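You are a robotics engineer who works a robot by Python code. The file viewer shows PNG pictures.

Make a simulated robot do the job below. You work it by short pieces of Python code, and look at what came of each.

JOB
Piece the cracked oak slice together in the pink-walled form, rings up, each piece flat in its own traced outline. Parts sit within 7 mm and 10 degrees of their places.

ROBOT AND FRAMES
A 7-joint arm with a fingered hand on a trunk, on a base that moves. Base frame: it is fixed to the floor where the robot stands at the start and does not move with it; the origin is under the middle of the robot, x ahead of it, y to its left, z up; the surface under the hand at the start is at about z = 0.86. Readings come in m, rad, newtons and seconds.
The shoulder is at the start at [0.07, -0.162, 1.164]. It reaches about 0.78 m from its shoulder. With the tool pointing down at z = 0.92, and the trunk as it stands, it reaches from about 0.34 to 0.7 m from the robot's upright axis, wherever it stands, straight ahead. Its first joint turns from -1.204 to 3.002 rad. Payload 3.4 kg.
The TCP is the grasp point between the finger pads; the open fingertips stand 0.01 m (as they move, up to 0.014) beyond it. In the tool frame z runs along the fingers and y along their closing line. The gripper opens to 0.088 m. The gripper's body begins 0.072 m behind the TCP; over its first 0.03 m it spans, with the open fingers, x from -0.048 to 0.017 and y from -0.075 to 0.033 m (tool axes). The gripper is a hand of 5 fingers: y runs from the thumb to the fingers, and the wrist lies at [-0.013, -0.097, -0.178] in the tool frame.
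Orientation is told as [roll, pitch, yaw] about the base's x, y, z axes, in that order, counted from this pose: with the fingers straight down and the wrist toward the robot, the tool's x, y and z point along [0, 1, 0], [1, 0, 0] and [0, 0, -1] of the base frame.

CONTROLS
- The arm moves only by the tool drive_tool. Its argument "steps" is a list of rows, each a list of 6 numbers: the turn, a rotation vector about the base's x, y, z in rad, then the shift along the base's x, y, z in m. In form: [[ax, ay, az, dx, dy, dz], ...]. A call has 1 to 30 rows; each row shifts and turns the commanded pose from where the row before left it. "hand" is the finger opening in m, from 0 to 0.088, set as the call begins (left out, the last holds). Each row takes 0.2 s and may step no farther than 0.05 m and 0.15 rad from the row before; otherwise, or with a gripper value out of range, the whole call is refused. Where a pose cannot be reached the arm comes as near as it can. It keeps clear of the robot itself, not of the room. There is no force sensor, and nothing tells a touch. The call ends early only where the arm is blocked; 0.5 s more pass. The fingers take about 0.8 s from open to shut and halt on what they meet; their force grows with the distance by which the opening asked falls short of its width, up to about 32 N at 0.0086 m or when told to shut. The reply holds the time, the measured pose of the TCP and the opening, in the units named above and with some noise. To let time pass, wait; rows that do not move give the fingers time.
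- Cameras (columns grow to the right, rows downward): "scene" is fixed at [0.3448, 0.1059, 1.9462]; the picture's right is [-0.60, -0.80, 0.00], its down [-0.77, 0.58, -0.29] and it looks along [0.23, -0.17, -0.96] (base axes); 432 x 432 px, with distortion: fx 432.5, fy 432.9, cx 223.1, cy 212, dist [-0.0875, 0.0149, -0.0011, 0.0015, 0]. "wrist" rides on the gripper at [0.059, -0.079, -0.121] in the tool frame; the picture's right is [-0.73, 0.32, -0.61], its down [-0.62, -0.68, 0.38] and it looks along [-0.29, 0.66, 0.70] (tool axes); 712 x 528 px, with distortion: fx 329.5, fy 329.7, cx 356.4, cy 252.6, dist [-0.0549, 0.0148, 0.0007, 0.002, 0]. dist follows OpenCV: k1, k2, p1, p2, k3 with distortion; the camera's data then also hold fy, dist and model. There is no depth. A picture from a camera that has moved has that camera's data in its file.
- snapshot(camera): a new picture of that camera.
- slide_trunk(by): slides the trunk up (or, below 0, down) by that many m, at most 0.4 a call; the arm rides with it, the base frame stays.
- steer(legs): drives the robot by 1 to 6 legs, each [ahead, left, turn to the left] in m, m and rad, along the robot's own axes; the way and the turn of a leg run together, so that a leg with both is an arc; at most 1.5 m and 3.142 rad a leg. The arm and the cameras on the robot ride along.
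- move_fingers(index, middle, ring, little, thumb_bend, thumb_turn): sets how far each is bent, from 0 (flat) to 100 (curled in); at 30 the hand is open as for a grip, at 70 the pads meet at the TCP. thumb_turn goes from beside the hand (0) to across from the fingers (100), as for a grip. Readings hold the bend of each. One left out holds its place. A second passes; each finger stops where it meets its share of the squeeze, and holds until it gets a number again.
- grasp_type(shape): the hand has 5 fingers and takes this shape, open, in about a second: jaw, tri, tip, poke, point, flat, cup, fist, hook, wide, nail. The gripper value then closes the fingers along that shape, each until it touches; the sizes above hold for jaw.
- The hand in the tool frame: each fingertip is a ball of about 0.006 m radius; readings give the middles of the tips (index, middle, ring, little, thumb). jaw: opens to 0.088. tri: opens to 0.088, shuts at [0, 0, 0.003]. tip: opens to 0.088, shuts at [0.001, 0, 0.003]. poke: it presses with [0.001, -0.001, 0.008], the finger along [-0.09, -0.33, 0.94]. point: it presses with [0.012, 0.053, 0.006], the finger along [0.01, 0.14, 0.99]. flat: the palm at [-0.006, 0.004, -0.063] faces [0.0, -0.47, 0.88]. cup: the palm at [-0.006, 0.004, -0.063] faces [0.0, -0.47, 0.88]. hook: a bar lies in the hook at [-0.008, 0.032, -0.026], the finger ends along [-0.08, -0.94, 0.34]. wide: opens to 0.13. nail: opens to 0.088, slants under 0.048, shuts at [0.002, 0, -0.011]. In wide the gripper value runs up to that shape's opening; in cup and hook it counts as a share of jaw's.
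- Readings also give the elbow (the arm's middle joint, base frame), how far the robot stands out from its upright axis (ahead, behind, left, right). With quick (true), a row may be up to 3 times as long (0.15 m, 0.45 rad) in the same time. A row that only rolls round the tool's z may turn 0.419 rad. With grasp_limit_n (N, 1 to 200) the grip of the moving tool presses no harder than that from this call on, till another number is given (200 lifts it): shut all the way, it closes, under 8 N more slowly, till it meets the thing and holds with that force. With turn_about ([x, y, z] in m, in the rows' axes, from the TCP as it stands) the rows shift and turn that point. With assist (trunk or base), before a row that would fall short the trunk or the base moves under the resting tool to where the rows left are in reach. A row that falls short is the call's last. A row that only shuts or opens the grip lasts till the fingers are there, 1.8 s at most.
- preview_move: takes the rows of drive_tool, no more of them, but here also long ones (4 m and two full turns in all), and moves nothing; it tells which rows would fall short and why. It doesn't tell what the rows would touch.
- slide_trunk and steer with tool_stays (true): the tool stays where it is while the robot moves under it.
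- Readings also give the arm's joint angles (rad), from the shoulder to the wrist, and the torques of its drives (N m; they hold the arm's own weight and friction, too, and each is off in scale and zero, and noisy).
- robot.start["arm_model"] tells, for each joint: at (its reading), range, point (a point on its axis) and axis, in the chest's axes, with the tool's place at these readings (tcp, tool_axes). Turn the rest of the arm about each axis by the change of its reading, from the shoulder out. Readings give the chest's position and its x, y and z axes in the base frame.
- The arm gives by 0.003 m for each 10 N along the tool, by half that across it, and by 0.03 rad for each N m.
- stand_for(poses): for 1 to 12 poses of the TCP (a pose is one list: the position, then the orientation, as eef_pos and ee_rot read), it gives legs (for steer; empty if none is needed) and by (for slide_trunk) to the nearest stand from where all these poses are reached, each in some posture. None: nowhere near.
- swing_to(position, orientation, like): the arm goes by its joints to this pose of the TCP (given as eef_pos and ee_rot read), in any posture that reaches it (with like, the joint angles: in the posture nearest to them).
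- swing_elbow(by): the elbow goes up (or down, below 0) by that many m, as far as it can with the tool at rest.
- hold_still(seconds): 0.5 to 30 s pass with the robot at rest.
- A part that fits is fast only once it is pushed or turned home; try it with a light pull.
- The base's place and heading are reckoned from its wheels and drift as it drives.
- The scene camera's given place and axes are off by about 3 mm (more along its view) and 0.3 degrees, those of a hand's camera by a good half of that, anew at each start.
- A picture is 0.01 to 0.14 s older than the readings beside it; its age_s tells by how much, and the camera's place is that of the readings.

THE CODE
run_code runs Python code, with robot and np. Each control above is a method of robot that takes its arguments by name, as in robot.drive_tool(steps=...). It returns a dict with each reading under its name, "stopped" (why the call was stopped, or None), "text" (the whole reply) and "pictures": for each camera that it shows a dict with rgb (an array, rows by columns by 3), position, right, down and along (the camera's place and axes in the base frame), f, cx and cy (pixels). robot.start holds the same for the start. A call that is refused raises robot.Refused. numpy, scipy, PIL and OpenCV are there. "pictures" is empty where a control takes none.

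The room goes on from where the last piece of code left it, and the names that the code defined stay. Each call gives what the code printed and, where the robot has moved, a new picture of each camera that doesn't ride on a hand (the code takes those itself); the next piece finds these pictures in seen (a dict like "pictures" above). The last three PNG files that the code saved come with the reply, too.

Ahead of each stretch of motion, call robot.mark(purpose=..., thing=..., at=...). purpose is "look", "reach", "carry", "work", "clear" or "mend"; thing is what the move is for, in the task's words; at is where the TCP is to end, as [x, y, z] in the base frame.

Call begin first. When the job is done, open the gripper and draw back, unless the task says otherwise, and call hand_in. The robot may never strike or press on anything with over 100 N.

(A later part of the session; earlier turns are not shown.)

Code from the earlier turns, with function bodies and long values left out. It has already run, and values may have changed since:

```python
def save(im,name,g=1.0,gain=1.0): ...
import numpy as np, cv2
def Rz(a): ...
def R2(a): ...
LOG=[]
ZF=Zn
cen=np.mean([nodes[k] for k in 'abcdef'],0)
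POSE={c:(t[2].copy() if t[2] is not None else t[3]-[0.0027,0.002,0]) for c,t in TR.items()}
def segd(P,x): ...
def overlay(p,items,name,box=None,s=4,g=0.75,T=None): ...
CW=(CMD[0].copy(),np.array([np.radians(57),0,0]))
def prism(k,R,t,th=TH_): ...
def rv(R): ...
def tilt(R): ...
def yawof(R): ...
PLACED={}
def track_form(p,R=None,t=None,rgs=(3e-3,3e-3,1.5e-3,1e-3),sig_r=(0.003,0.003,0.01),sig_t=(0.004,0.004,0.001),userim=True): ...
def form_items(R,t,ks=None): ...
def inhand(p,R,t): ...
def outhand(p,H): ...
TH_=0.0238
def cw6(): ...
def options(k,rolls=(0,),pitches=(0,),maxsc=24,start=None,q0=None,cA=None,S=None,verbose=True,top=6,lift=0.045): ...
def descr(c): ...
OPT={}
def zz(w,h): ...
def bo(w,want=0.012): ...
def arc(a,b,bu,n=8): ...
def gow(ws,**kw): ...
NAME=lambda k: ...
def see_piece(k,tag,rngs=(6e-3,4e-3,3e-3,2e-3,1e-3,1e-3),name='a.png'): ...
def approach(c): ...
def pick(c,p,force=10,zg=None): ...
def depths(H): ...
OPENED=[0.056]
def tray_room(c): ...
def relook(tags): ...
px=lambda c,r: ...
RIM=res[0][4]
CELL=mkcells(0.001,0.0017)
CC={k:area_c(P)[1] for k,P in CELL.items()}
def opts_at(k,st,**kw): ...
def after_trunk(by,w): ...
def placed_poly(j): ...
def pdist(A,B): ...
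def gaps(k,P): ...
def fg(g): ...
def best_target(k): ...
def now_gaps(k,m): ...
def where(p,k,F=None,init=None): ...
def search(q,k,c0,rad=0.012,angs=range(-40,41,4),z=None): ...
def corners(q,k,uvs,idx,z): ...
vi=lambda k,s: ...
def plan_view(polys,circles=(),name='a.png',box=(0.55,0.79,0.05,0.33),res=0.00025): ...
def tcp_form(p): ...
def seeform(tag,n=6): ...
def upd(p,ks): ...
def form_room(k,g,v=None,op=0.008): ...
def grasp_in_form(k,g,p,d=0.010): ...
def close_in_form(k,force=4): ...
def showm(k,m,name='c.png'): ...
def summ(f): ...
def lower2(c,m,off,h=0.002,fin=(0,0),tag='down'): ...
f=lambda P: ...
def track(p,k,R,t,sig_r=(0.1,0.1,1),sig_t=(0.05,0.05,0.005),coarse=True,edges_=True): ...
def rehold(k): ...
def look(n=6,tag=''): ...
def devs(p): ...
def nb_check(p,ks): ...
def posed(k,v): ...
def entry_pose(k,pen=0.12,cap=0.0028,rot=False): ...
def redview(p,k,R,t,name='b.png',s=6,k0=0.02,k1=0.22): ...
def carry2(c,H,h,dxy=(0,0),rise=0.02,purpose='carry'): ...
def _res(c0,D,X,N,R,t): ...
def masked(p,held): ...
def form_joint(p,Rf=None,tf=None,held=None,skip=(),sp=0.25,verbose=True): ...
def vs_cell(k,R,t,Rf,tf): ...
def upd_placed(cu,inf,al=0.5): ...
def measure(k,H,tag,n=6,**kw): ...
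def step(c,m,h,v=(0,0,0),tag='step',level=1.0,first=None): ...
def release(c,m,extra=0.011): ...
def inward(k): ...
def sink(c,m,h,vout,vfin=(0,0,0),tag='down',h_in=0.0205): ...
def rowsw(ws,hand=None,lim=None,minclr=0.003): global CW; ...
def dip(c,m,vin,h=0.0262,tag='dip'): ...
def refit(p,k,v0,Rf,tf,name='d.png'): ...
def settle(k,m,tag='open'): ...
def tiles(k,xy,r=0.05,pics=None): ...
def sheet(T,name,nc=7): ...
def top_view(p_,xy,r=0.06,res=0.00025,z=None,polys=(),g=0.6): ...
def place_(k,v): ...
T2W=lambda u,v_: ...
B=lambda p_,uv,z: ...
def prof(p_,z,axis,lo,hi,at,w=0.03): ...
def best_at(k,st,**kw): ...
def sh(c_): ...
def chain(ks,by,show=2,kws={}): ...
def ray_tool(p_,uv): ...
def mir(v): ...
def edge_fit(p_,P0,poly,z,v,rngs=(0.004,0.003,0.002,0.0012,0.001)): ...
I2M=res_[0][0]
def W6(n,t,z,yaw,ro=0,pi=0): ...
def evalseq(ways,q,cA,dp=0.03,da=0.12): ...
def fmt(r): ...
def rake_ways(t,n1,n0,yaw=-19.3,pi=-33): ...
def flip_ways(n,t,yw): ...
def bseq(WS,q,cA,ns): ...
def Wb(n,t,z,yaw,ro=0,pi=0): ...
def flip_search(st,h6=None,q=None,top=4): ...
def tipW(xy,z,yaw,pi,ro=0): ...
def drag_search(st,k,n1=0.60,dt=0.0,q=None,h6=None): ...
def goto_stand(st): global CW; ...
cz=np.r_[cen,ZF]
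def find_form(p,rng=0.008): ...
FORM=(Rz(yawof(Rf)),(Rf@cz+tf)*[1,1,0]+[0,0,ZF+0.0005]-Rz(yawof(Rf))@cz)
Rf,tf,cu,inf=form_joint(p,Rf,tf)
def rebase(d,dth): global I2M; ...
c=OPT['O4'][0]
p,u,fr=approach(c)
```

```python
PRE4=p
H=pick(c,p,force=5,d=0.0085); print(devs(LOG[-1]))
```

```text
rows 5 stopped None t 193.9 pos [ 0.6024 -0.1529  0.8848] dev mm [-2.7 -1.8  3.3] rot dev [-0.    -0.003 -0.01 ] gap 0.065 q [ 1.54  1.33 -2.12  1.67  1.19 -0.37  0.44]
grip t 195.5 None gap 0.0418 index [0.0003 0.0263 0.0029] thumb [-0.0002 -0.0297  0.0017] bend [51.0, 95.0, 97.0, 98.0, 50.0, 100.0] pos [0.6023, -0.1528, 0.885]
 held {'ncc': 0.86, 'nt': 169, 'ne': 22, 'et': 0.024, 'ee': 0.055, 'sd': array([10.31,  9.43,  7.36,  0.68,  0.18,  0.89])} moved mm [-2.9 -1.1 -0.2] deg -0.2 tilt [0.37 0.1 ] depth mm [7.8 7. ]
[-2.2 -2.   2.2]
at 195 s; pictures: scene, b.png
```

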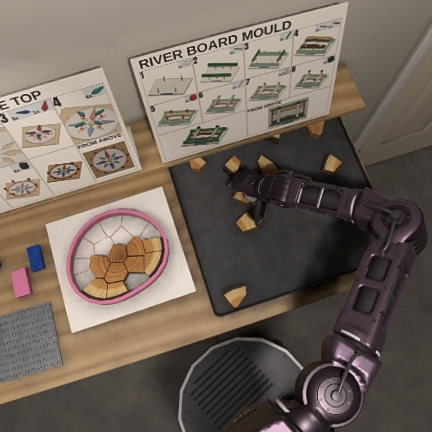

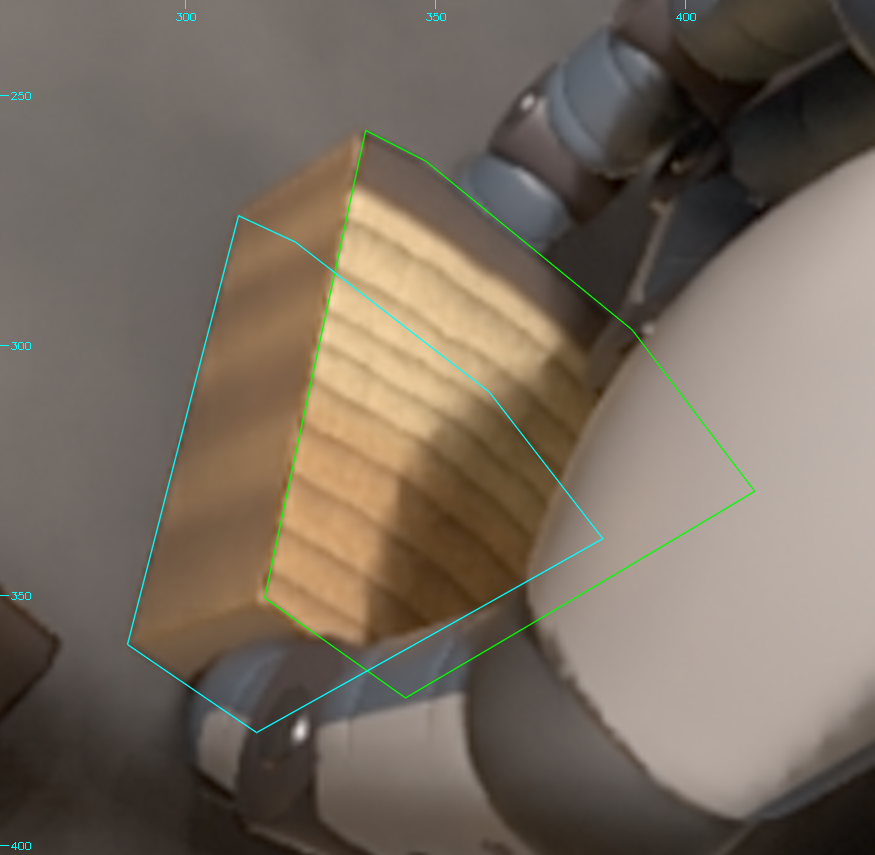

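```python
robot.mark(purpose='carry',thing=NAME('O4'),at=[float(c['wb'][0]),float(c['wb'][1]),0.915])
gow([zz(cw6(),0.914)],v0=0.008,v_end=0.012)
def held(k,H,tag='held'):
    p=look(5,tag+k); R,t,info=track(p,k,*outhand(p,H)); H2=inhand(p,R,t)
    print(' piece',{a:info[a] for a in('ncc','nt','ne','et','ee')},'slip',((H2[1]-H[1])*1e3).round(2),rv(H2[0]@H[0].T),'tilt',tilt(R),'depth',depths(H2).round(1)); overlay(p,prism(k,R,t),'b.png',s=5,g=0.65); return H2
H=held('O4',H)
```

```text
rows 3 stopped None t 196.6 pos [ 0.6026 -0.1525  0.9164] dev mm [-2.5 -1.4  2.4] rot dev [-0.    -0.003 -0.011] gap 0.0414 q [ 1.62  1.38 -2.09  1.73  1.25 -0.48  0.37]
 piece {'ncc': 0.86, 'nt': 173, 'ne': 22, 'et': 0.027, 'ee': 0.059} slip [-0.02  0.25  0.55] [-0.68  1.01 -0.27] tilt [-0.11 -1.03] depth [7.6 8. ]
at 197 s; pictures: scene, b.png
```

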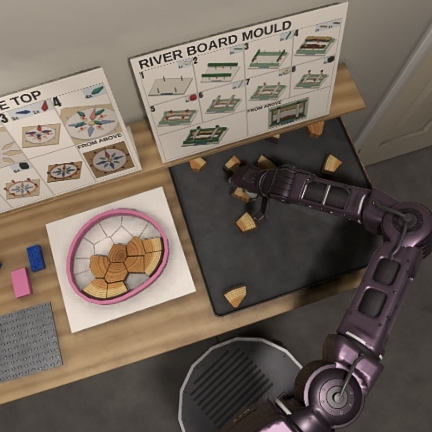

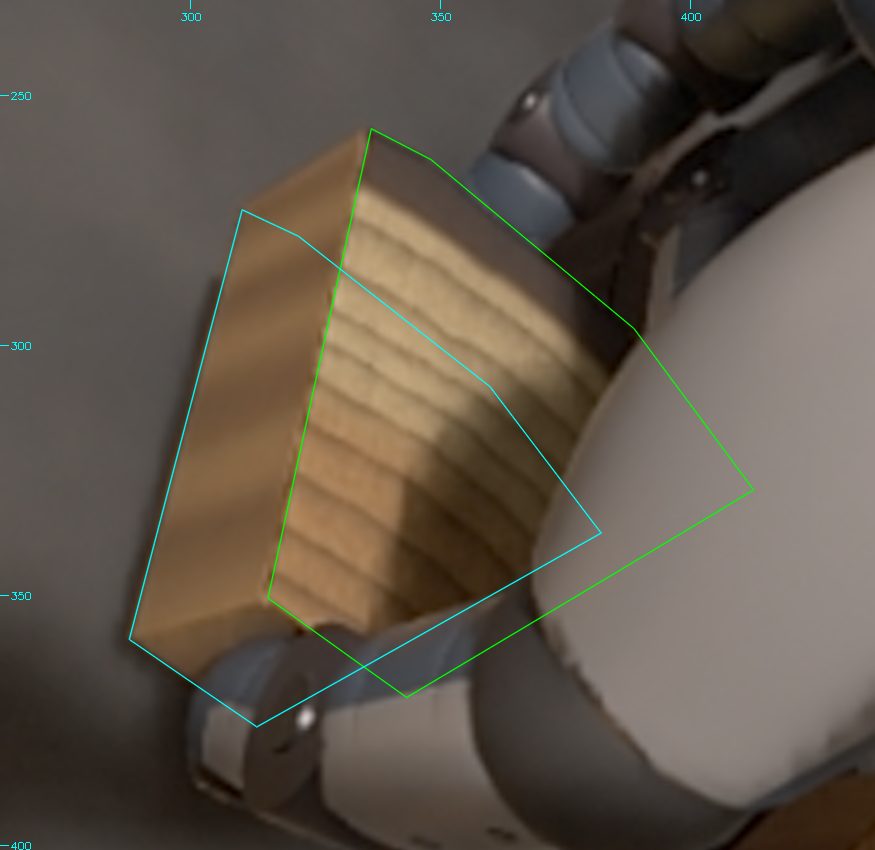

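```python
v=entry_pose('O4'); m=carry2(c,H,0.033,dxy=v[:2])
```

```text
entry O4 [ 0.57 -0.17 -0.  ] {'I3': 1.4, 'O5': 1.4, 'W': 1.3}
rows 17 stopped None t 200.4 pos [0.6685 0.0978 0.932 ] dev mm [-1.2 -0.7  3.1] rot dev [ 0.005  0.003 -0.004] gap 0.041 q [ 1.75  0.1  -2.43  1.18  1.71 -1.4   2.49]
 joint nl 41 nr 89 med e 0.08 shift [1.77 2.23 0.99] rot [-0.09 -0.01  0.16] vs lines [ 0.07  0.06 -0.13]
   {'C': ((-0.2, 0.1, -0.0), (0.99, 125)), 'I4': ((-0.1, 0.2, 0.0), (0.99, 93)), 'I3': ((0.1, 0.1, 0.0), (0.99, 234)), 'O6': ((0.1, -0.0, 0.1), (0.98, 264))} unused {'O5': (0.72, 41)}
 piece {'ncc': 0.98, 'nt': 167, 'ne': 21, 'et': 0.02, 'ee': 0.226} slip [-0.27  0.33  0.77] [-0.44  0.22  0.14]
 piece vs cell mm [-0.4  -0.71 32.37] deg [-0.02 -0.21 -0.28]
 gap 0.041 depth [7.1 7. ] dev [-1.2  0.2  2.6]
 gaps now {'I3': 1.8, 'O5': 1.0, 'W': 1.0}
at 200 s; pictures: scene, c.png
```

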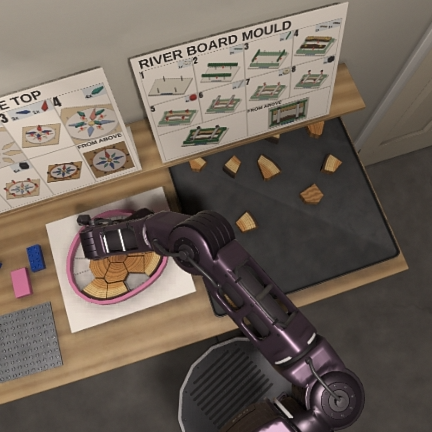

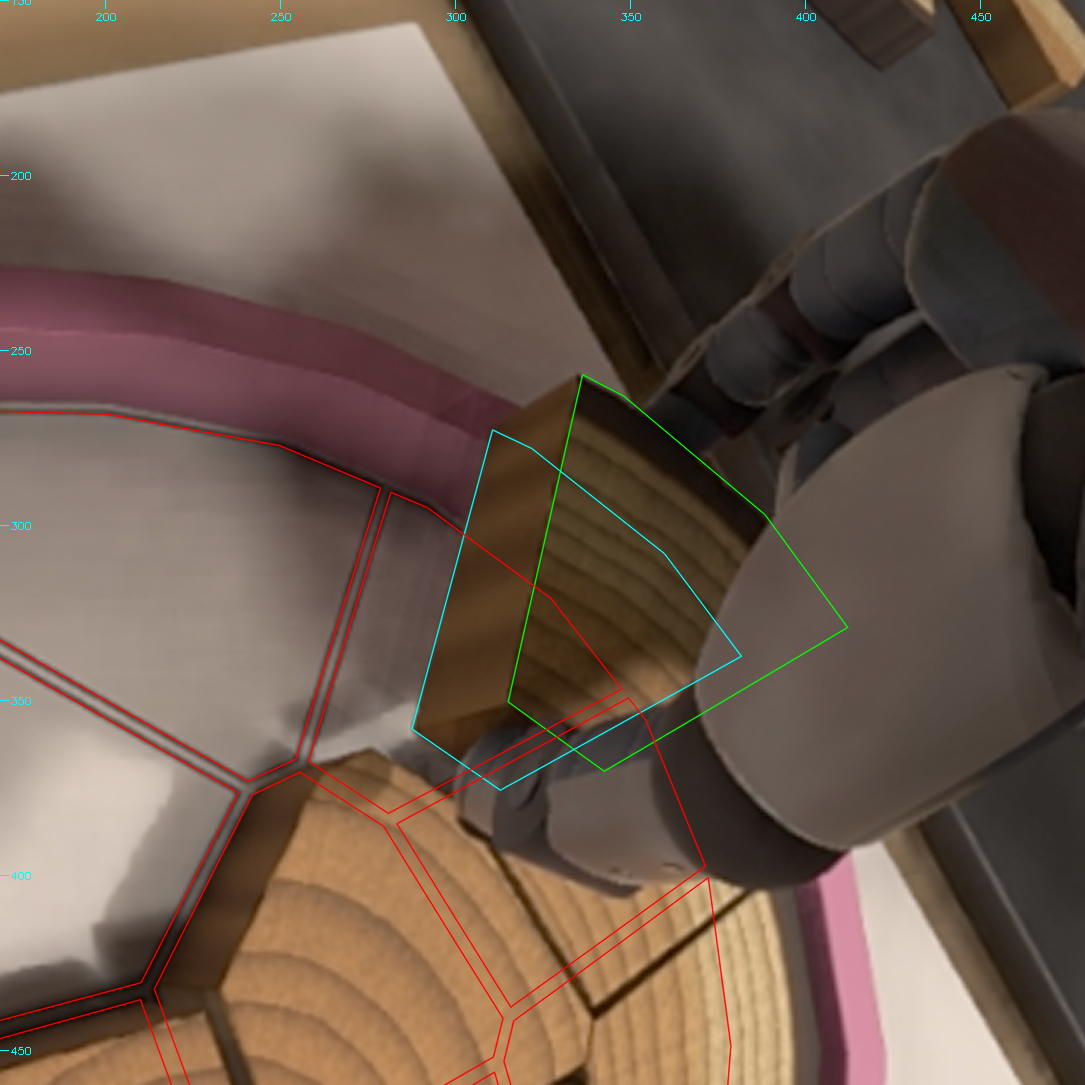

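```python
v2=v+[0.0005,0,0]; vin=v2+np.r_[inward('O4')*0.0009,0]; print(fg(gaps('O4',posed('O4',v2))),fg(gaps('O4',posed('O4',vin))))
m=dip(c,m,vin,h=0.0262)
```

```text
{'I3': 1.5, 'O5': 1.8, 'W': 1.1} {'I3': 0.6, 'O5': 1.3, 'W': 2.0}
 move mm [ 1.3  1.5 -6.2] deg [ 0.3 -0.2  0. ]
rows 3 stopped None t 201.3 pos [0.6706 0.0989 0.9256] dev mm [-0.4 -1.   2.9] gap 0.041 q [ 1.73  0.1  -2.43  1.15  1.7  -1.4   2.49]
 joint nl 40 nr 83 med e 0.08 shift [ 1.41  2.19 -0.37] rot [-0.07 -0.04  0.05] vs lines [ 0.08  0.01 -0.22]
   {'C': ((-0.1, 0.1, -0.0), (0.99, 116)), 'I4': ((-0.1, 0.1, 0.1), (0.99, 84)), 'I3': ((0.0, 0.1, -0.0), (0.99, 224)), 'O5': ((0.2, -0.0, 0.0), (0.89, 35)), 'O6': ((0.1, -0.0, 0.0), (0.98, 259))} unused {}
 piece {'ncc': 0.98, 'nt': 168, 'ne': 22, 'et': 0.026, 'ee': 0.23} slip [ 0.16 -0.11 -0.14] [-0.05 -0.84  0.56]
 piece vs cell mm [ 1.22  0.16 26.43] deg [-0.24  0.54 -0.73]
 gaps now {'I3': 1.2, 'O5': 1.6, 'W': 1.1}
 dev [-1.6 -0.6  1.3] depth [7.1 7. ] [51.0, 100.0, 100.0, 100.0, 51.0, 100.0]
at 201 s; pictures: scene, c.png
```

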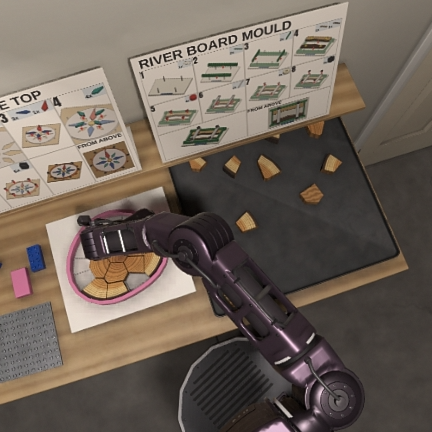

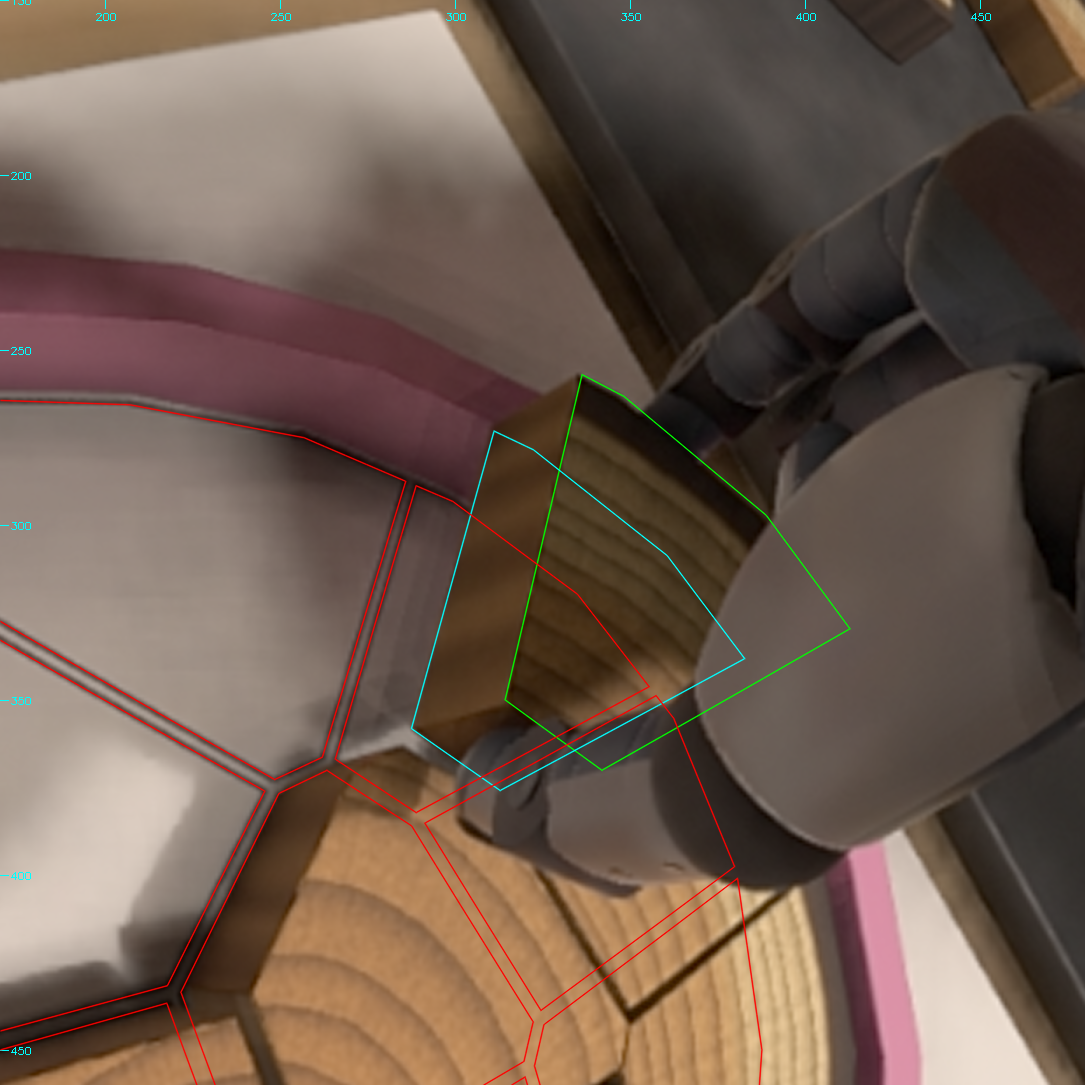

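```python
vout=v+[0.0004,0.0,0]; vf=v+[-0.0001,0,0]; print(fg(gaps('O4',posed('O4',vout))),fg(gaps('O4',posed('O4',vf))))
m=sink(c,m,0.0181,vout,vf)
```

```text
{'I3': 1.5, 'O5': 1.8, 'W': 1.2} {'I3': 1.4, 'O5': 1.3, 'W': 1.4}
 move mm [-0.3 -0.2  0. ] [-0.8 -0.3 -8.3] deg [0.7 0.6 0.2]
rows 4 stopped None t 202.5 pos [0.6683 0.099  0.9169] dev mm [-1.9 -0.7  2.4] gap 0.041 q [ 1.72  0.1  -2.44  1.17  1.68 -1.38  2.51]
 joint nl 34 nr 87 med e 0.07 shift [0.95 1.45 0.83] rot [-0.08  0.03  0.12] vs lines [ 0.05  0.04 -0.14]
   {'C': ((-0.1, 0.0, 0.0), (0.99, 116)), 'I4': ((-0.1, 0.1, 0.0), (0.99, 76)), 'I3': ((-0.1, 0.3, 0.2), (0.99, 201)), 'O5': ((0.2, -0.0, 0.0), (0.85, 27)), 'O6': ((0.0, -0.0, 0.0), (0.98, 254))} unused {}
 piece {'ncc': 0.98, 'nt': 166, 'ne': 21, 'et': 0.028, 'ee': 0.161} slip [-0.11 -0.06 -0.06] [0.14 0.41 0.11]
 piece vs cell mm [-0.33  0.59 17.78] deg [ 0.18 -0.43 -0.2 ]
 gaps now {'I3': 0.6, 'O5': 0.4, 'W': 2.3}
 dev [-2.6 -0.6  2.2] depth [7.2 7.2] [51.0, 100.0, 100.0, 100.0, 51.0, 100.0]
at 202 s; pictures: scene, c.png
```

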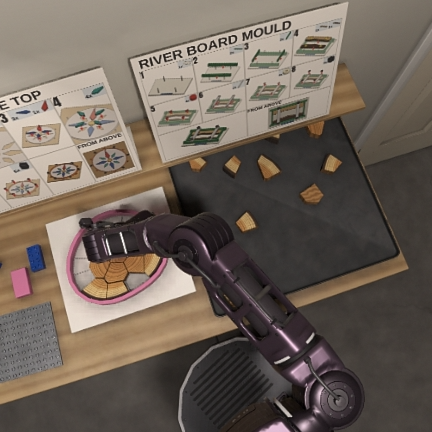

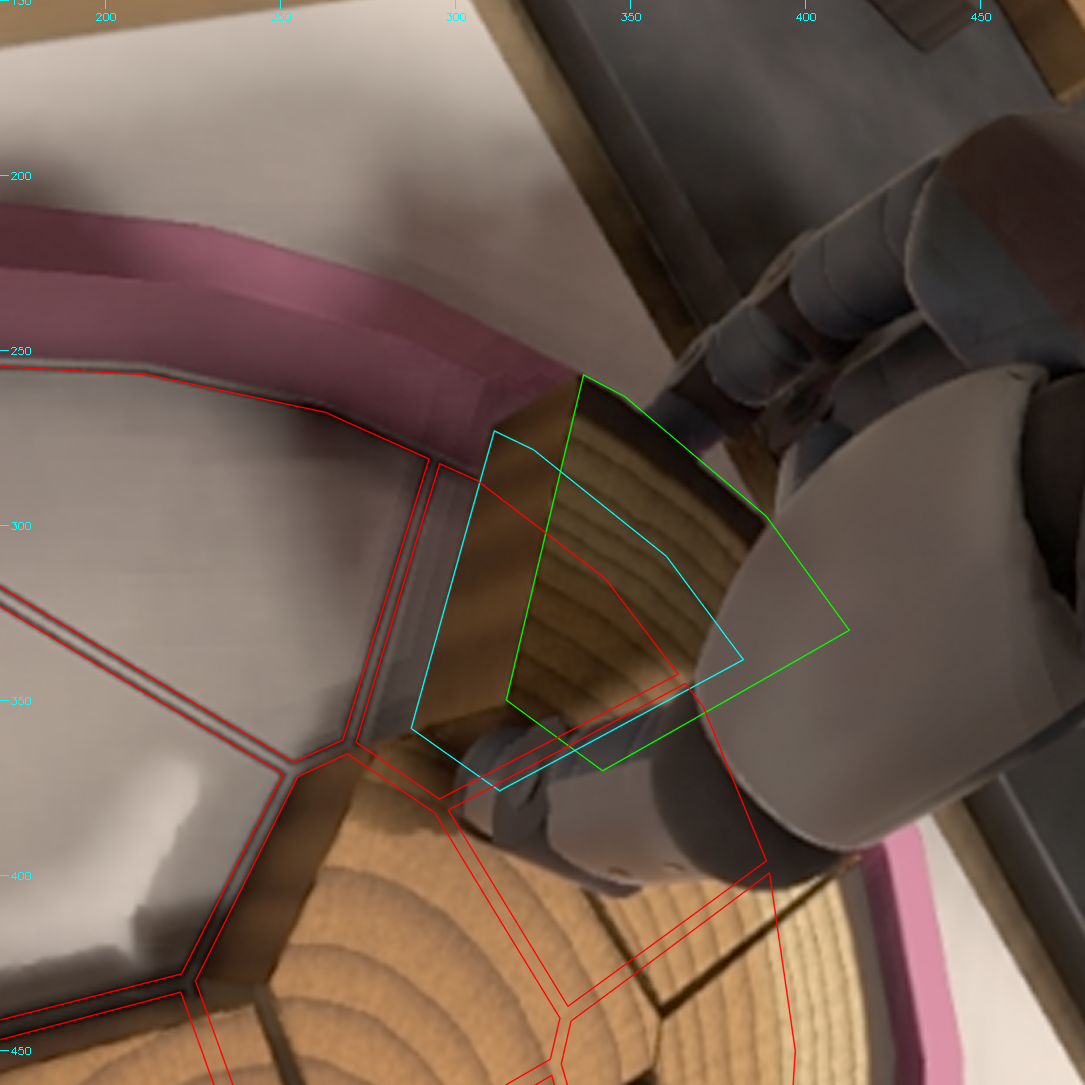

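```python
p=release(c,m)
OPT['O1']=options('O1',top=3)
for c_ in OPT['O1'][:6]: descr(c_)
```

```text
grip t 203.8 None gap 0.0609 index [-0.0002  0.0349  0.0041] thumb [-0.0003 -0.0361  0.0024] bend [43.0, 93.0, 96.0, 97.0, 41.0, 100.0] pos [0.6685, 0.0989, 0.9165]
 joint nl 32 nr 96 med e 0.07 shift [0.95 1.44 0.9 ] rot [-0.06  0.01  0.09] vs lines [ 0.02  0.03 -0.02]
   {'C': ((-0.0, -0.0, 0.0), (0.99, 116)), 'I4': ((-0.0, 0.0, -0.0), (0.99, 76)), 'I3': ((-0.3, 1.9, 3.2), (0.99, 187)), 'O6': ((0.1, -0.1, 0.1), (0.98, 254))} unused {'O5': (0.62, 23)}
  !! moved I3 [-0.3  1.9  3.2]
 flat fit {'ncc': 0.88, 'nt': 226, 'ne': 13, 'et': 0.036, 'ee': 0.454}
 piece vs cell mm [2.48 3.51 0.  ] deg [ 0.    0.   -0.83]
 free fit {'ncc': 0.96, 'nt': 228, 'ne': 41, 'et': 0.019, 'ee': 0.055}
 piece vs cell mm [ 3.31  3.42 -0.27] deg [-0.09 -0.23  0.08]
 lies at [2.48 3.51] deg -0.83 {'I3': 0.5, 'O5': 1.2, 'W': 3.6}
O1  ok  pick   22 place    3 ro   0 pi   0 bu 0 dev  8 sc  8 s  0 w 39 drop 2 clr  14 mar 0.05 trav 12.7 err   0   0 cost 29.1 ['I1', 'W']
O1  ok  pick    1 place  -18 ro   0 pi   0 bu 0 dev 14 sc 17 s  4 w 43 drop 2 clr  17 mar 0.05 trav 11.9 err   1   0 cost 37.3 ['I1', 'W']
O1  ok  pick   22 place    3 ro   0 pi   0 bu 0 dev  8 sc  8 s  0 w 39 drop 2 clr  14 mar 0.05 trav 12.7 err   0   0 cost 29.1 ['I1', 'W']
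O1  ok  pick   13 place   -6 ro   0 pi   0 bu 0 dev  2 sc  8 s  9 w 42 drop 2 clr  12 mar 0.05 trav 12.6 err   1   0 cost 29.3 ['I1', 'W']
O1  ok  pick   19 place    0 ro   0 pi   0 bu 0 dev  9 sc  9 s  0 w 39 drop 2 clr  14 mar 0.05 trav 12.7 err   0   0 cost 29.5 ['I1', 'W']
O1  ok  pick   10 place   -9 ro   0 pi   0 bu 0 dev  5 sc 11 s  8 w 42 drop 2 clr  13 mar 0.05 trav 12.4 err   1   0 cost 31.5 ['I1', 'W']
O1  ok  pick   25 place    6 ro   0 pi   0 bu 0 dev 11 sc 11 s  0 w 40 drop 2 clr  13 mar 0.05 trav 12.9 err   0   0 cost 32.3 ['I1', 'W']
O1  ok  pick   16 place   -3 ro   0 pi   0 bu 0 dev 12 sc 12 s  0 w 40 drop 2 clr  15 mar 0.05 trav 12.5 err   1   0 cost 32.4 ['I1', 'W']
at 204 s; pictures: scene, d.png
```

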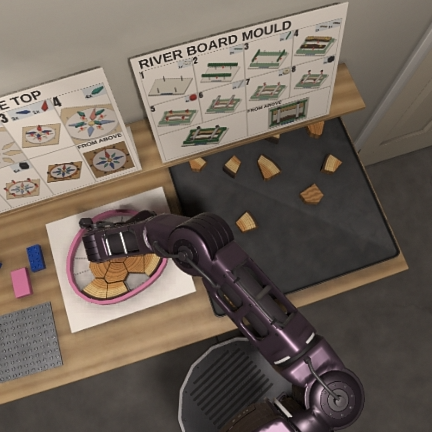

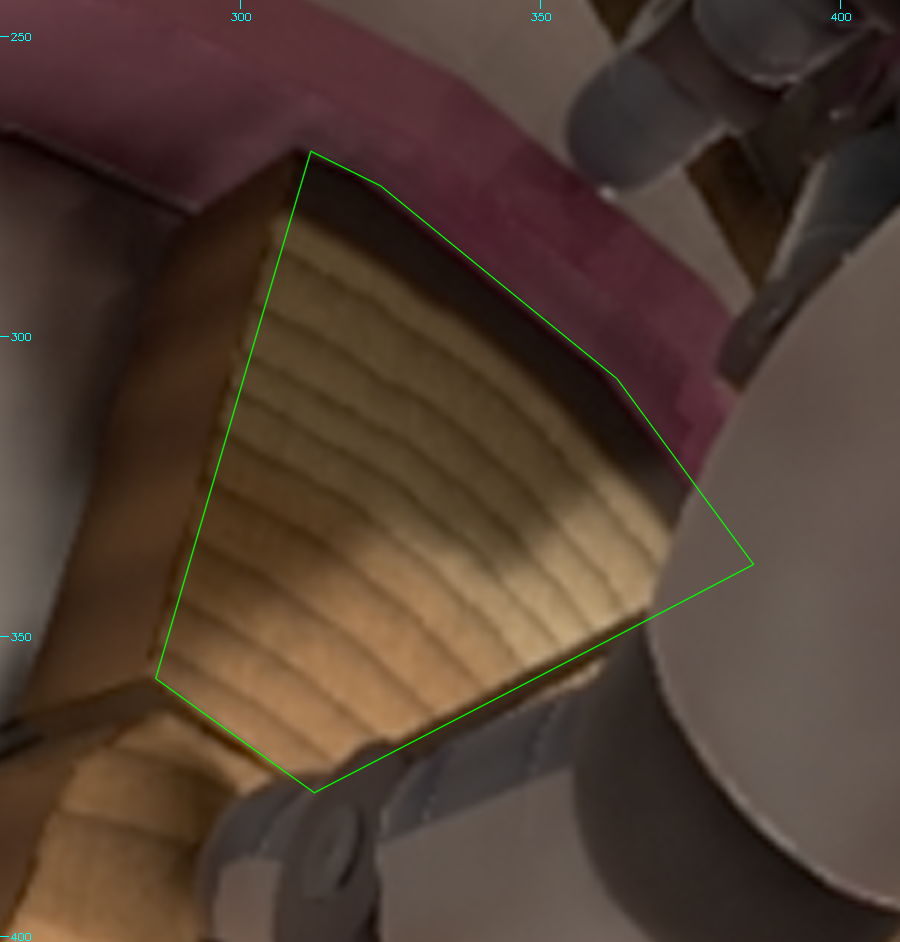

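```python
refit(p,'O4',np.r_[CC['O4']+[0.0033,0.0034],0],*p['F'])
Rf,tf,cu,inf=form_joint(p,*p['F']); upd_placed(cu,inf)
def status():
    for k in PLACED:
        if PLACED[k] is not None: print('%-4s'%k,((PLACED[k][1][:2]-CC[k])*1e3).round(1),'%.1f deg'%np.degrees(yawof(PLACED[k][0])),fg(gaps(k,placed_poly(k))))
status()
for k in ['I2','O3']: print(k,fg(gaps(k,CELL[k])))
its=[]
for k in PLACED: its+=prism(k,Rf@PLACED[k][0],Rf@PLACED[k][1]+tf)[:1]
overlay(p,its,'c.png',box=(150,220,450,528),s=3.5,g=0.6)
```

```text
flat fit {'ncc': 0.96, 'nt': 228, 'ne': 41, 'et': 0.019, 'ee': 0.078}
 piece vs cell mm [ 3.4   3.58 -0.03] deg [ 0.01 -0.01 -0.05]
 free fit {'ncc': 0.96, 'nt': 228, 'ne': 41, 'et': 0.019, 'ee': 0.055}
 piece vs cell mm [ 3.31  3.42 -0.27] deg [-0.09 -0.23  0.08]
 lies at [3.4  3.58] deg -0.05 {'I3': 0.6, 'O5': 2.1, 'W': 3.6}
 joint nl 32 nr 96 med e 0.07 shift [0.97 1.42 0.87] rot [-0.05  0.03  0.08] vs lines [ 0.02 -0.02 -0.03]
   {'C': ((-0.0, 0.0, 0.0), (0.99, 116)), 'I4': ((-0.0, 0.0, -0.0), (0.99, 76)), 'I3': ((-0.1, 0.0, 0.1), (0.99, 188)), 'O6': ((0.0, -0.0, 0.0), (0.98, 254)), 'O4': ((-0.0, 0.0, 0.0), (0.96, 228))} unused {'O5': (0.62, 23)}
I5   [ 0.1 -0.5] 0.0 deg {'C': 0.9, 'I4': 1.4, 'I6': 1.7, 'O8': 2.7, 'O9': 3.7}
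C    [-0.7  0.1] 0.3 deg {'I3': 0.3, 'I4': 1.5, 'I5': 0.9, 'I6': 1.4}
I4   [-0.4  0.1] -0.6 deg {'C': 1.5, 'I3': 0.0, 'I5': 1.4, 'O6': 0.9}
I6   [-0.1 -0.5] 0.3 deg {'C': 1.4, 'I5': 1.7, 'O9': 2.8}
I3   [-0.4  1.2] 3.5 deg {'C': 0.3, 'I4': 0.0, 'O4': 0.6, 'O5': 1.8, 'O6': 0.6}
O9   [0.2 1.4] -1.1 deg {'I5': 3.7, 'I6': 2.8, 'O8': 1.4, 'W': 0.5}
O5   [ 0.9 -0.4] -0.4 deg {'I3': 1.8, 'O4': 2.1, 'O6': 0.7, 'W': 1.4}
O6   [ 1.5 -0.4] 1.1 deg {'I3': 0.6, 'I4': 0.9, 'O5': 0.7, 'W': 2.5}
O8   [0.3 2. ] -0.9 deg {'I5': 2.7, 'O9': 1.4, 'W': 1.1}
O4   [3.4 3.6] -0.0 deg {'I3': 0.6, 'O5': 2.1, 'W': 3.6}
I2 {'C': 2.5, 'I3': 1.1}
O3 {'I3': 2.6, 'O4': -2.5, 'W': 1.7}
at 204 s; pictures: d.png, c.png
```

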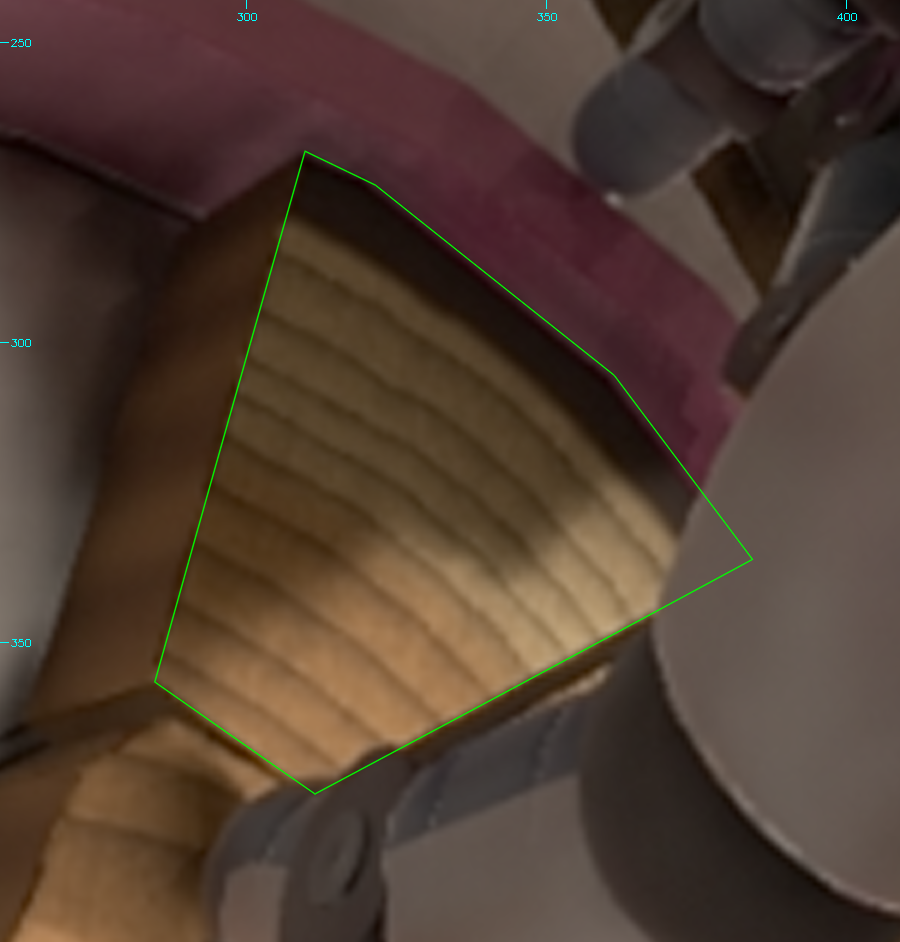

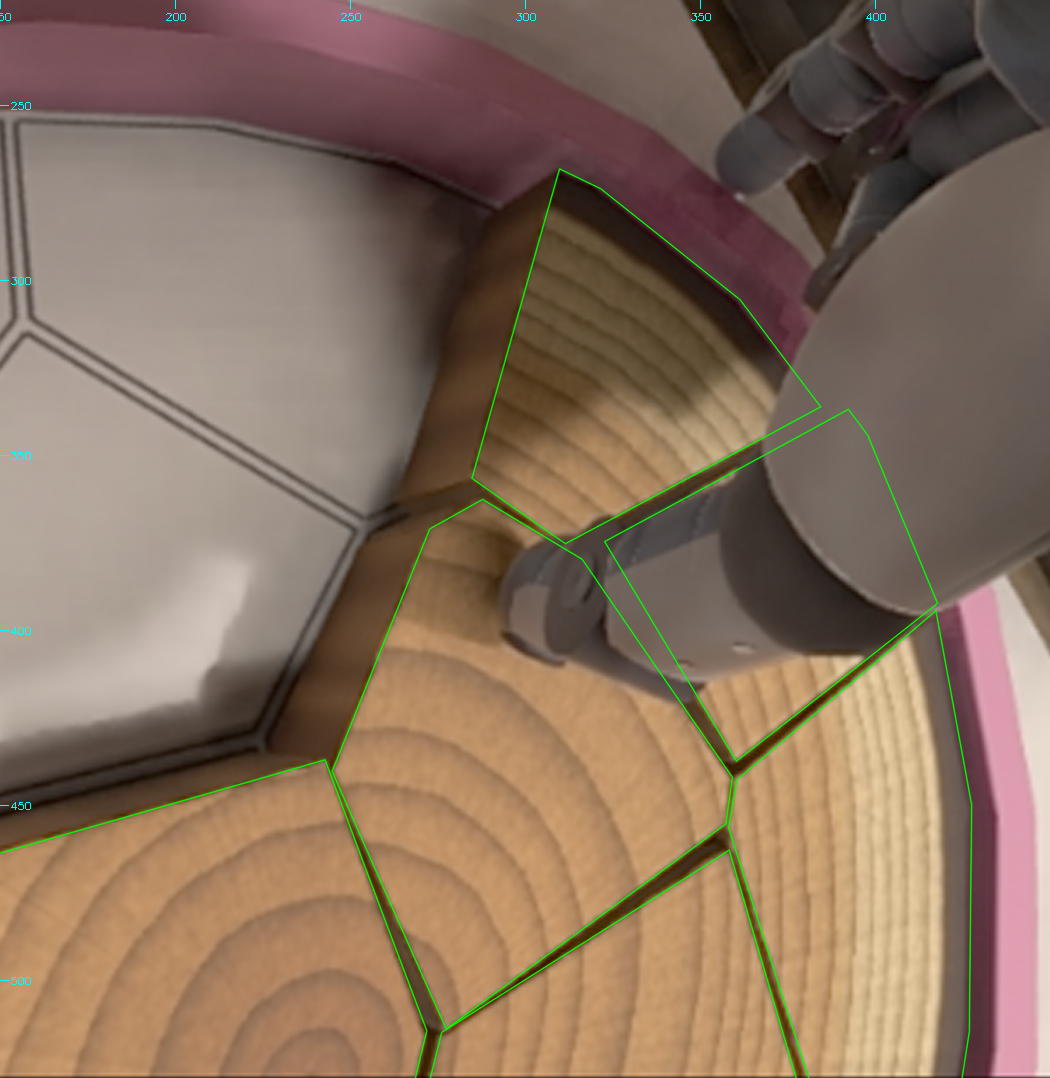

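```python
P4=placed_poly('O4'); c4=PLACED['O4'][1][:2]
E=[(P4[i],P4[(i+1)%len(P4)]) for i in range(len(P4))]
def outn(a,b,c0):
    T=(b-a)/np.linalg.norm(b-a); N=np.array([T[1],-T[0]]); return N*np.sign(N@(a-c0))
fa=max(E,key=lambda e:outn(*e,c4)@[0.93,0.37]+np.linalg.norm(e[0]-e[1])); nf=outn(*fa,c4); a_,b_=sorted(fa,key=lambda x:-x[1]); tf_=(b_-a_)/np.linalg.norm(b_-a_)
dpush=-(nf*np.cos(0.42)-tf_*np.sin(0.42)); lam=((a_-c4)@nf)/(-dpush@nf); cp=c4-dpush*lam
print('face',a_,b_,'n',nf,'contact',cp,'from corner',(cp-a_)@tf_,'push',dpush)
cp=a_+tf_*max(0.011,(cp-a_)@tf_)
TB=np.array([-0.0002,-0.0365,0.0028]); xt,Rt=tcp_form(p); off=xt-CW[0]   # where the hand really is, in form axes
def thumbW(xy,z): return np.r_[np.r_[xy,z]-Rt@TB-off,cw6()[3:]]
st0=cp+nf*0.0115; print('thumb start',st0,'room I3 %.1f'%(segd(placed_poly('I3'),st0)*1e3),'index to wall %.1f'%(segd(RIM,(np.r_[st0,0]+Rt@[0,0.0715,0])[:2])*1e3))
zt=ZF+TH_-0.005
w1=thumbW(st0,zt); s0=cw6()
robot.mark(purpose='mend',thing=NAME('O4'),at=[float(x) for x in w1[:3]+np.r_[dpush*0.008,0]])
gow([zz(s0,s0[2]+0.005),zz(w1,s0[2]+0.005),w1],v0=0.006,v_end=0.006,blend=0.004)
def lookform(tag,n=6):
    p=look(n,tag); Rf,tf,fi=track_form(p); Rf,tf,cu,inf=form_joint(p,Rf,tf); upd_placed(cu,inf); p['F']=(Rf,tf); p['placed']=list(PLACED)
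    its=[]
    for k in PLACED: its+=prism(k,Rf@PLACED[k][0],Rf@PLACED[k][1]+tf)[:1]
    overlay(p,its,'c.png',box=(170,180,480,490),s=3.5,g=0.6); return p
p=lookform('thumbO4'); xt,Rt=tcp_form(p); tb=xt+Rt@TB; print('thumb',tb,'to face mm',(tb[:2]-a_)@nf*1e3,'along',(tb[:2]-a_)@tf_*1e3)
```

```text
face [0.6751 0.1254] [0.6923 0.0827] n [0.9279 0.3727] contact [0.6805 0.112 ] from corner 0.014523521420696937 push [-0.6953 -0.7187]
thumb start [0.6912 0.1162] room I3 21.4 index to wall 34.4
rows 5 stopped None t 205.3 pos [0.7    0.0823 0.8997] dev mm [-0.5 -0.1  1.3] rot dev [ 0.004 -0.002 -0.008] gap 0.0609 q [ 1.61  0.09 -2.42  0.93  1.66 -1.37  2.35]
 joint nl 25 nr 82 med e 0.09 shift [1.36 2.38 0.52] rot [-0.17 -0.12  0.22] vs lines [ 0.03  0.04 -0.07]
   {'I3': ((-0.0, 0.0, -0.1), (0.99, 106)), 'O5': ((0.1, -0.0, 0.2), (0.99, 220)), 'O6': ((-0.1, -0.1, -0.1), (0.98, 76)), 'O4': ((-0.1, 0.0, -0.1), (0.85, 66))} unused {}
thumb [0.6921 0.1168 0.8971] to face mm 12.596299346581135 along 14.326288367098497
at 205 s; pictures: scene, c.png
```

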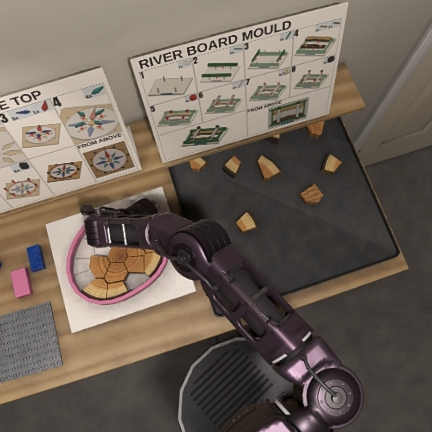

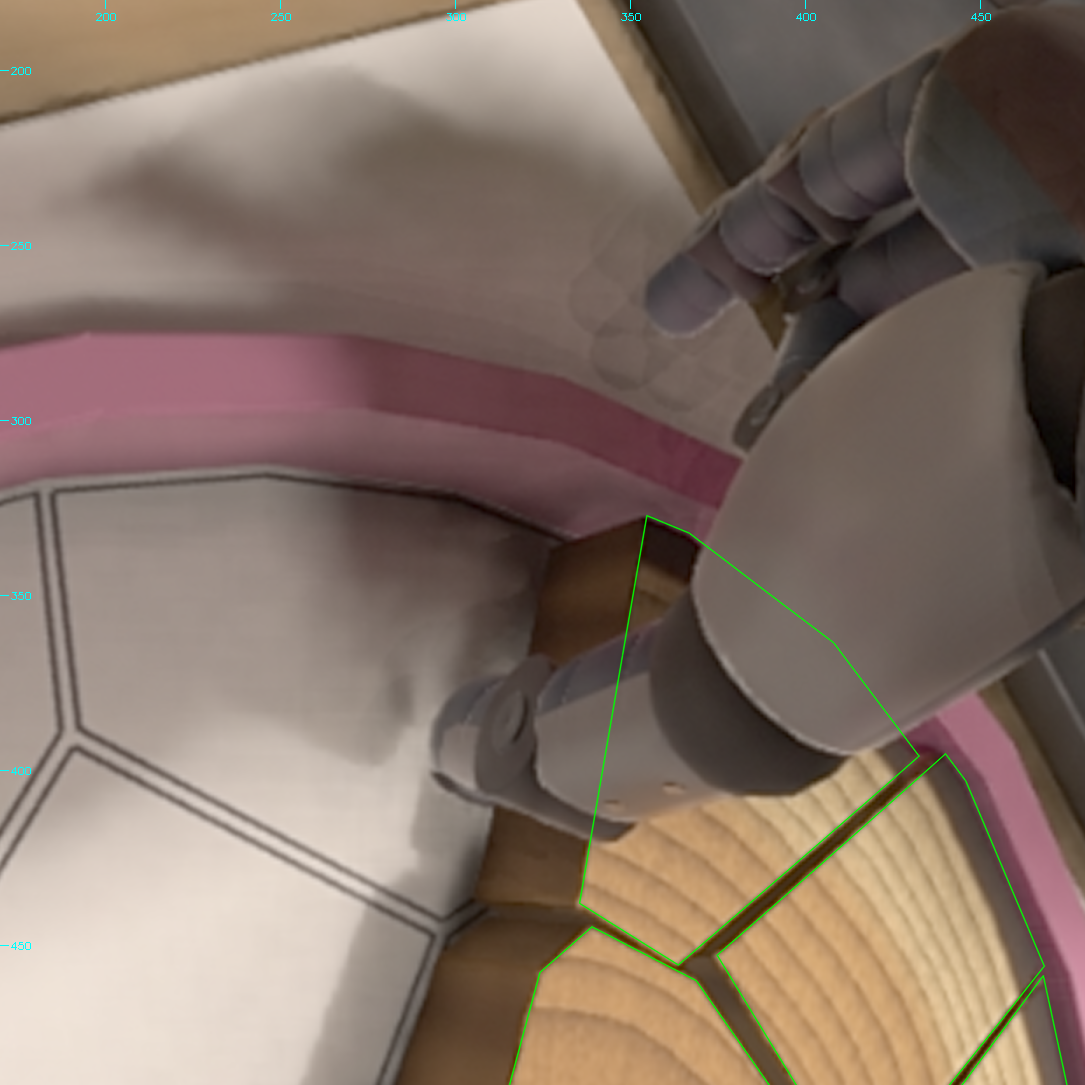

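```python
s0=cw6(); dist=(tb[:2]-a_)@nf; wa_=s0.copy(); wa_[:2]+=-nf*(dist-0.007); wb_=wa_.copy(); wb_[:2]+=dpush*0.0044
rowsw([(s0+wa_)/2,wa_,(wa_+wb_)/2,wb_])
o_=PLACED['O4']; PLACED['O4']=None
p=look(6,'pushO4'); Rf,tf,fi=track_form(p); Rf,tf,cu,inf=form_joint(p,Rf,tf); upd_placed(cu,inf); p['F']=(Rf,tf)
xt,Rt=tcp_form(p); tb2=xt+Rt@TB; print('thumb moved',((tb2-tb)*1e3).round(1),'to old face mm',(tb2[:2]-a_)@nf*1e3)
refit(p,'O4',np.r_[CC['O4']+[0.001,0.001],0],Rf,tf); print(fg(gaps('O3',CELL['O3'])))
```

```text
rows 4 stopped None t 206.6 pos [0.6909 0.0759 0.9009] dev mm [-1.3 -1.3  2.5] gap 0.0609 q [ 1.64  0.1  -2.46  1.01  1.67 -1.34  2.4 ]
 joint nl 18 nr 83 med e 0.10 shift [1.34 1.76 1.43] rot [-0.18 -0.05  0.05] vs lines [ 0.15  0.12 -0.01]
   {'I3': ((-0.0, 0.0, -0.1), (0.99, 98)), 'O5': ((-0.0, -0.0, 0.1), (0.99, 220)), 'O6': ((-0.1, -0.1, -0.1), (0.98, 69))} unused {}
thumb moved [-8.8 -5.7  0.6] to old face mm 2.344750988036246
 flat fit {'ncc': 0.81, 'nt': 76, 'ne': 37, 'et': 0.041, 'ee': 0.116}
 piece vs cell mm [-0.01  1.26 -0.01] deg [-0.  -0.   0.2]
 free fit {'ncc': 0.81, 'nt': 73, 'ne': 37, 'et': 0.042, 'ee': 0.07}
 piece vs cell mm [-0.21  1.11 -0.26] deg [-0.56 -0.14  0.34]
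 lies at [-0.01  1.26] deg 0.20 {'I3': 2.3, 'O5': 0.2, 'W': 2.9}
{'I3': 2.6, 'O4': 1.5, 'W': 1.7}
at 207 s; pictures: scene, d.png
```

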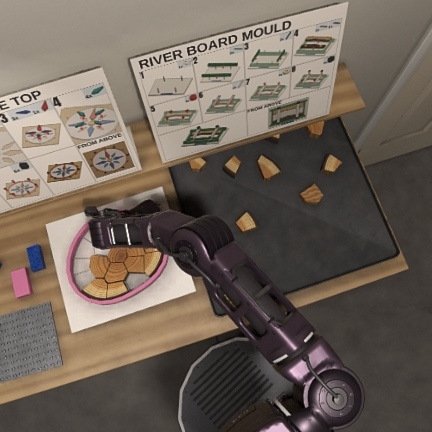

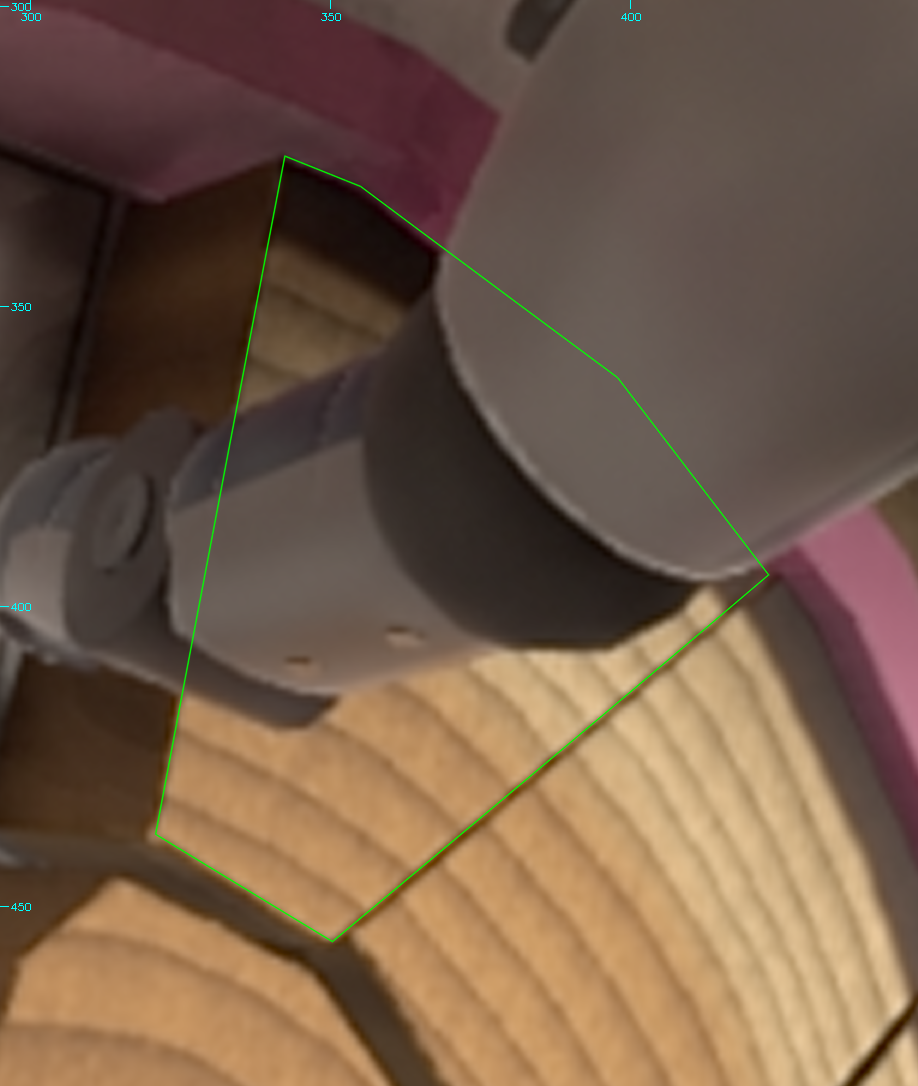

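```python
def approach2(c,pre=(),hand=True,zh=0.965,purpose='reach'):
    k=c['k']; s0=cw6() if not len(pre) else pre[-1]; s1=bo(zz(s0,max(s0[2],0.945))); ha=bo(zz(c['wa'],zh))
    robot.mark(purpose=purpose,thing=NAME(k),at=[float(x) for x in c['wa'][:3]])
    up=[zz(s0,s0[2]+0.022)] if s0[2]<0.92 else []
    gow(list(pre)+up+[s1]+arc(s1,ha,c['bulge']),hand=(c['w']+0.016 if OPENED[0]<=c['w']+0.012 and s0[2]>0.91 else None),v_end=0.015,**(dict(v0=0.005) if len(pre) else {}))
    return see_piece(k,'pre'+k)
OPT['O1']=options('O1',top=2); c=OPT['O1'][0]; descr(c)
w=cw6(); w[:2]+=nf*0.004; w[2]+=0.002
p,u,fr=approach2(c,[w]); print(tray_room(c),devs(p)); save(p['rgb'],'b.png',g=0.7)
```

```text
O1  ok  pick   22 place    3 ro   0 pi   0 bu 0 dev  8 sc  8 s  0 w 39 drop 2 clr  14 mar 0.05 trav 12.7 err   0   0 cost 29.1 ['I1', 'W']
O1  ok  pick    1 place  -18 ro   0 pi   0 bu 0 dev 14 sc 17 s  4 w 43 drop 2 clr  17 mar 0.05 trav 11.9 err   1   0 cost 37.3 ['I1', 'W']
O1  ok  pick   22 place    3 ro   0 pi   0 bu 0 dev  8 sc  8 s  0 w 39 drop 2 clr  14 mar 0.05 trav 12.7 err   0   0 cost 29.1 ['I1', 'W']
rows 18 stopped None t 211.3 pos [ 0.5305 -0.3995  0.967 ] dev mm [-1.3 -0.7  2. ] rot dev [ 0.003  0.001 -0.008] gap 0.0605 q [ 1.77  1.5  -2.19  0.84  2.52 -0.99 -1.27]
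 prism [0.66 0.18] deg -0.05 grow -0.03 fit 0.73 0.18
seen O1 [ 0.5338 -0.3977  0.3119] moved mm [1.1 1.6] deg -0.9 fit 0.86 0.10 free z 0.8883 bark 0.2
(np.float64(0.05605696210342282), 'I1') [ 0.4 -1.   1.3]
at 211 s; pictures: scene, a.png, b.png
```

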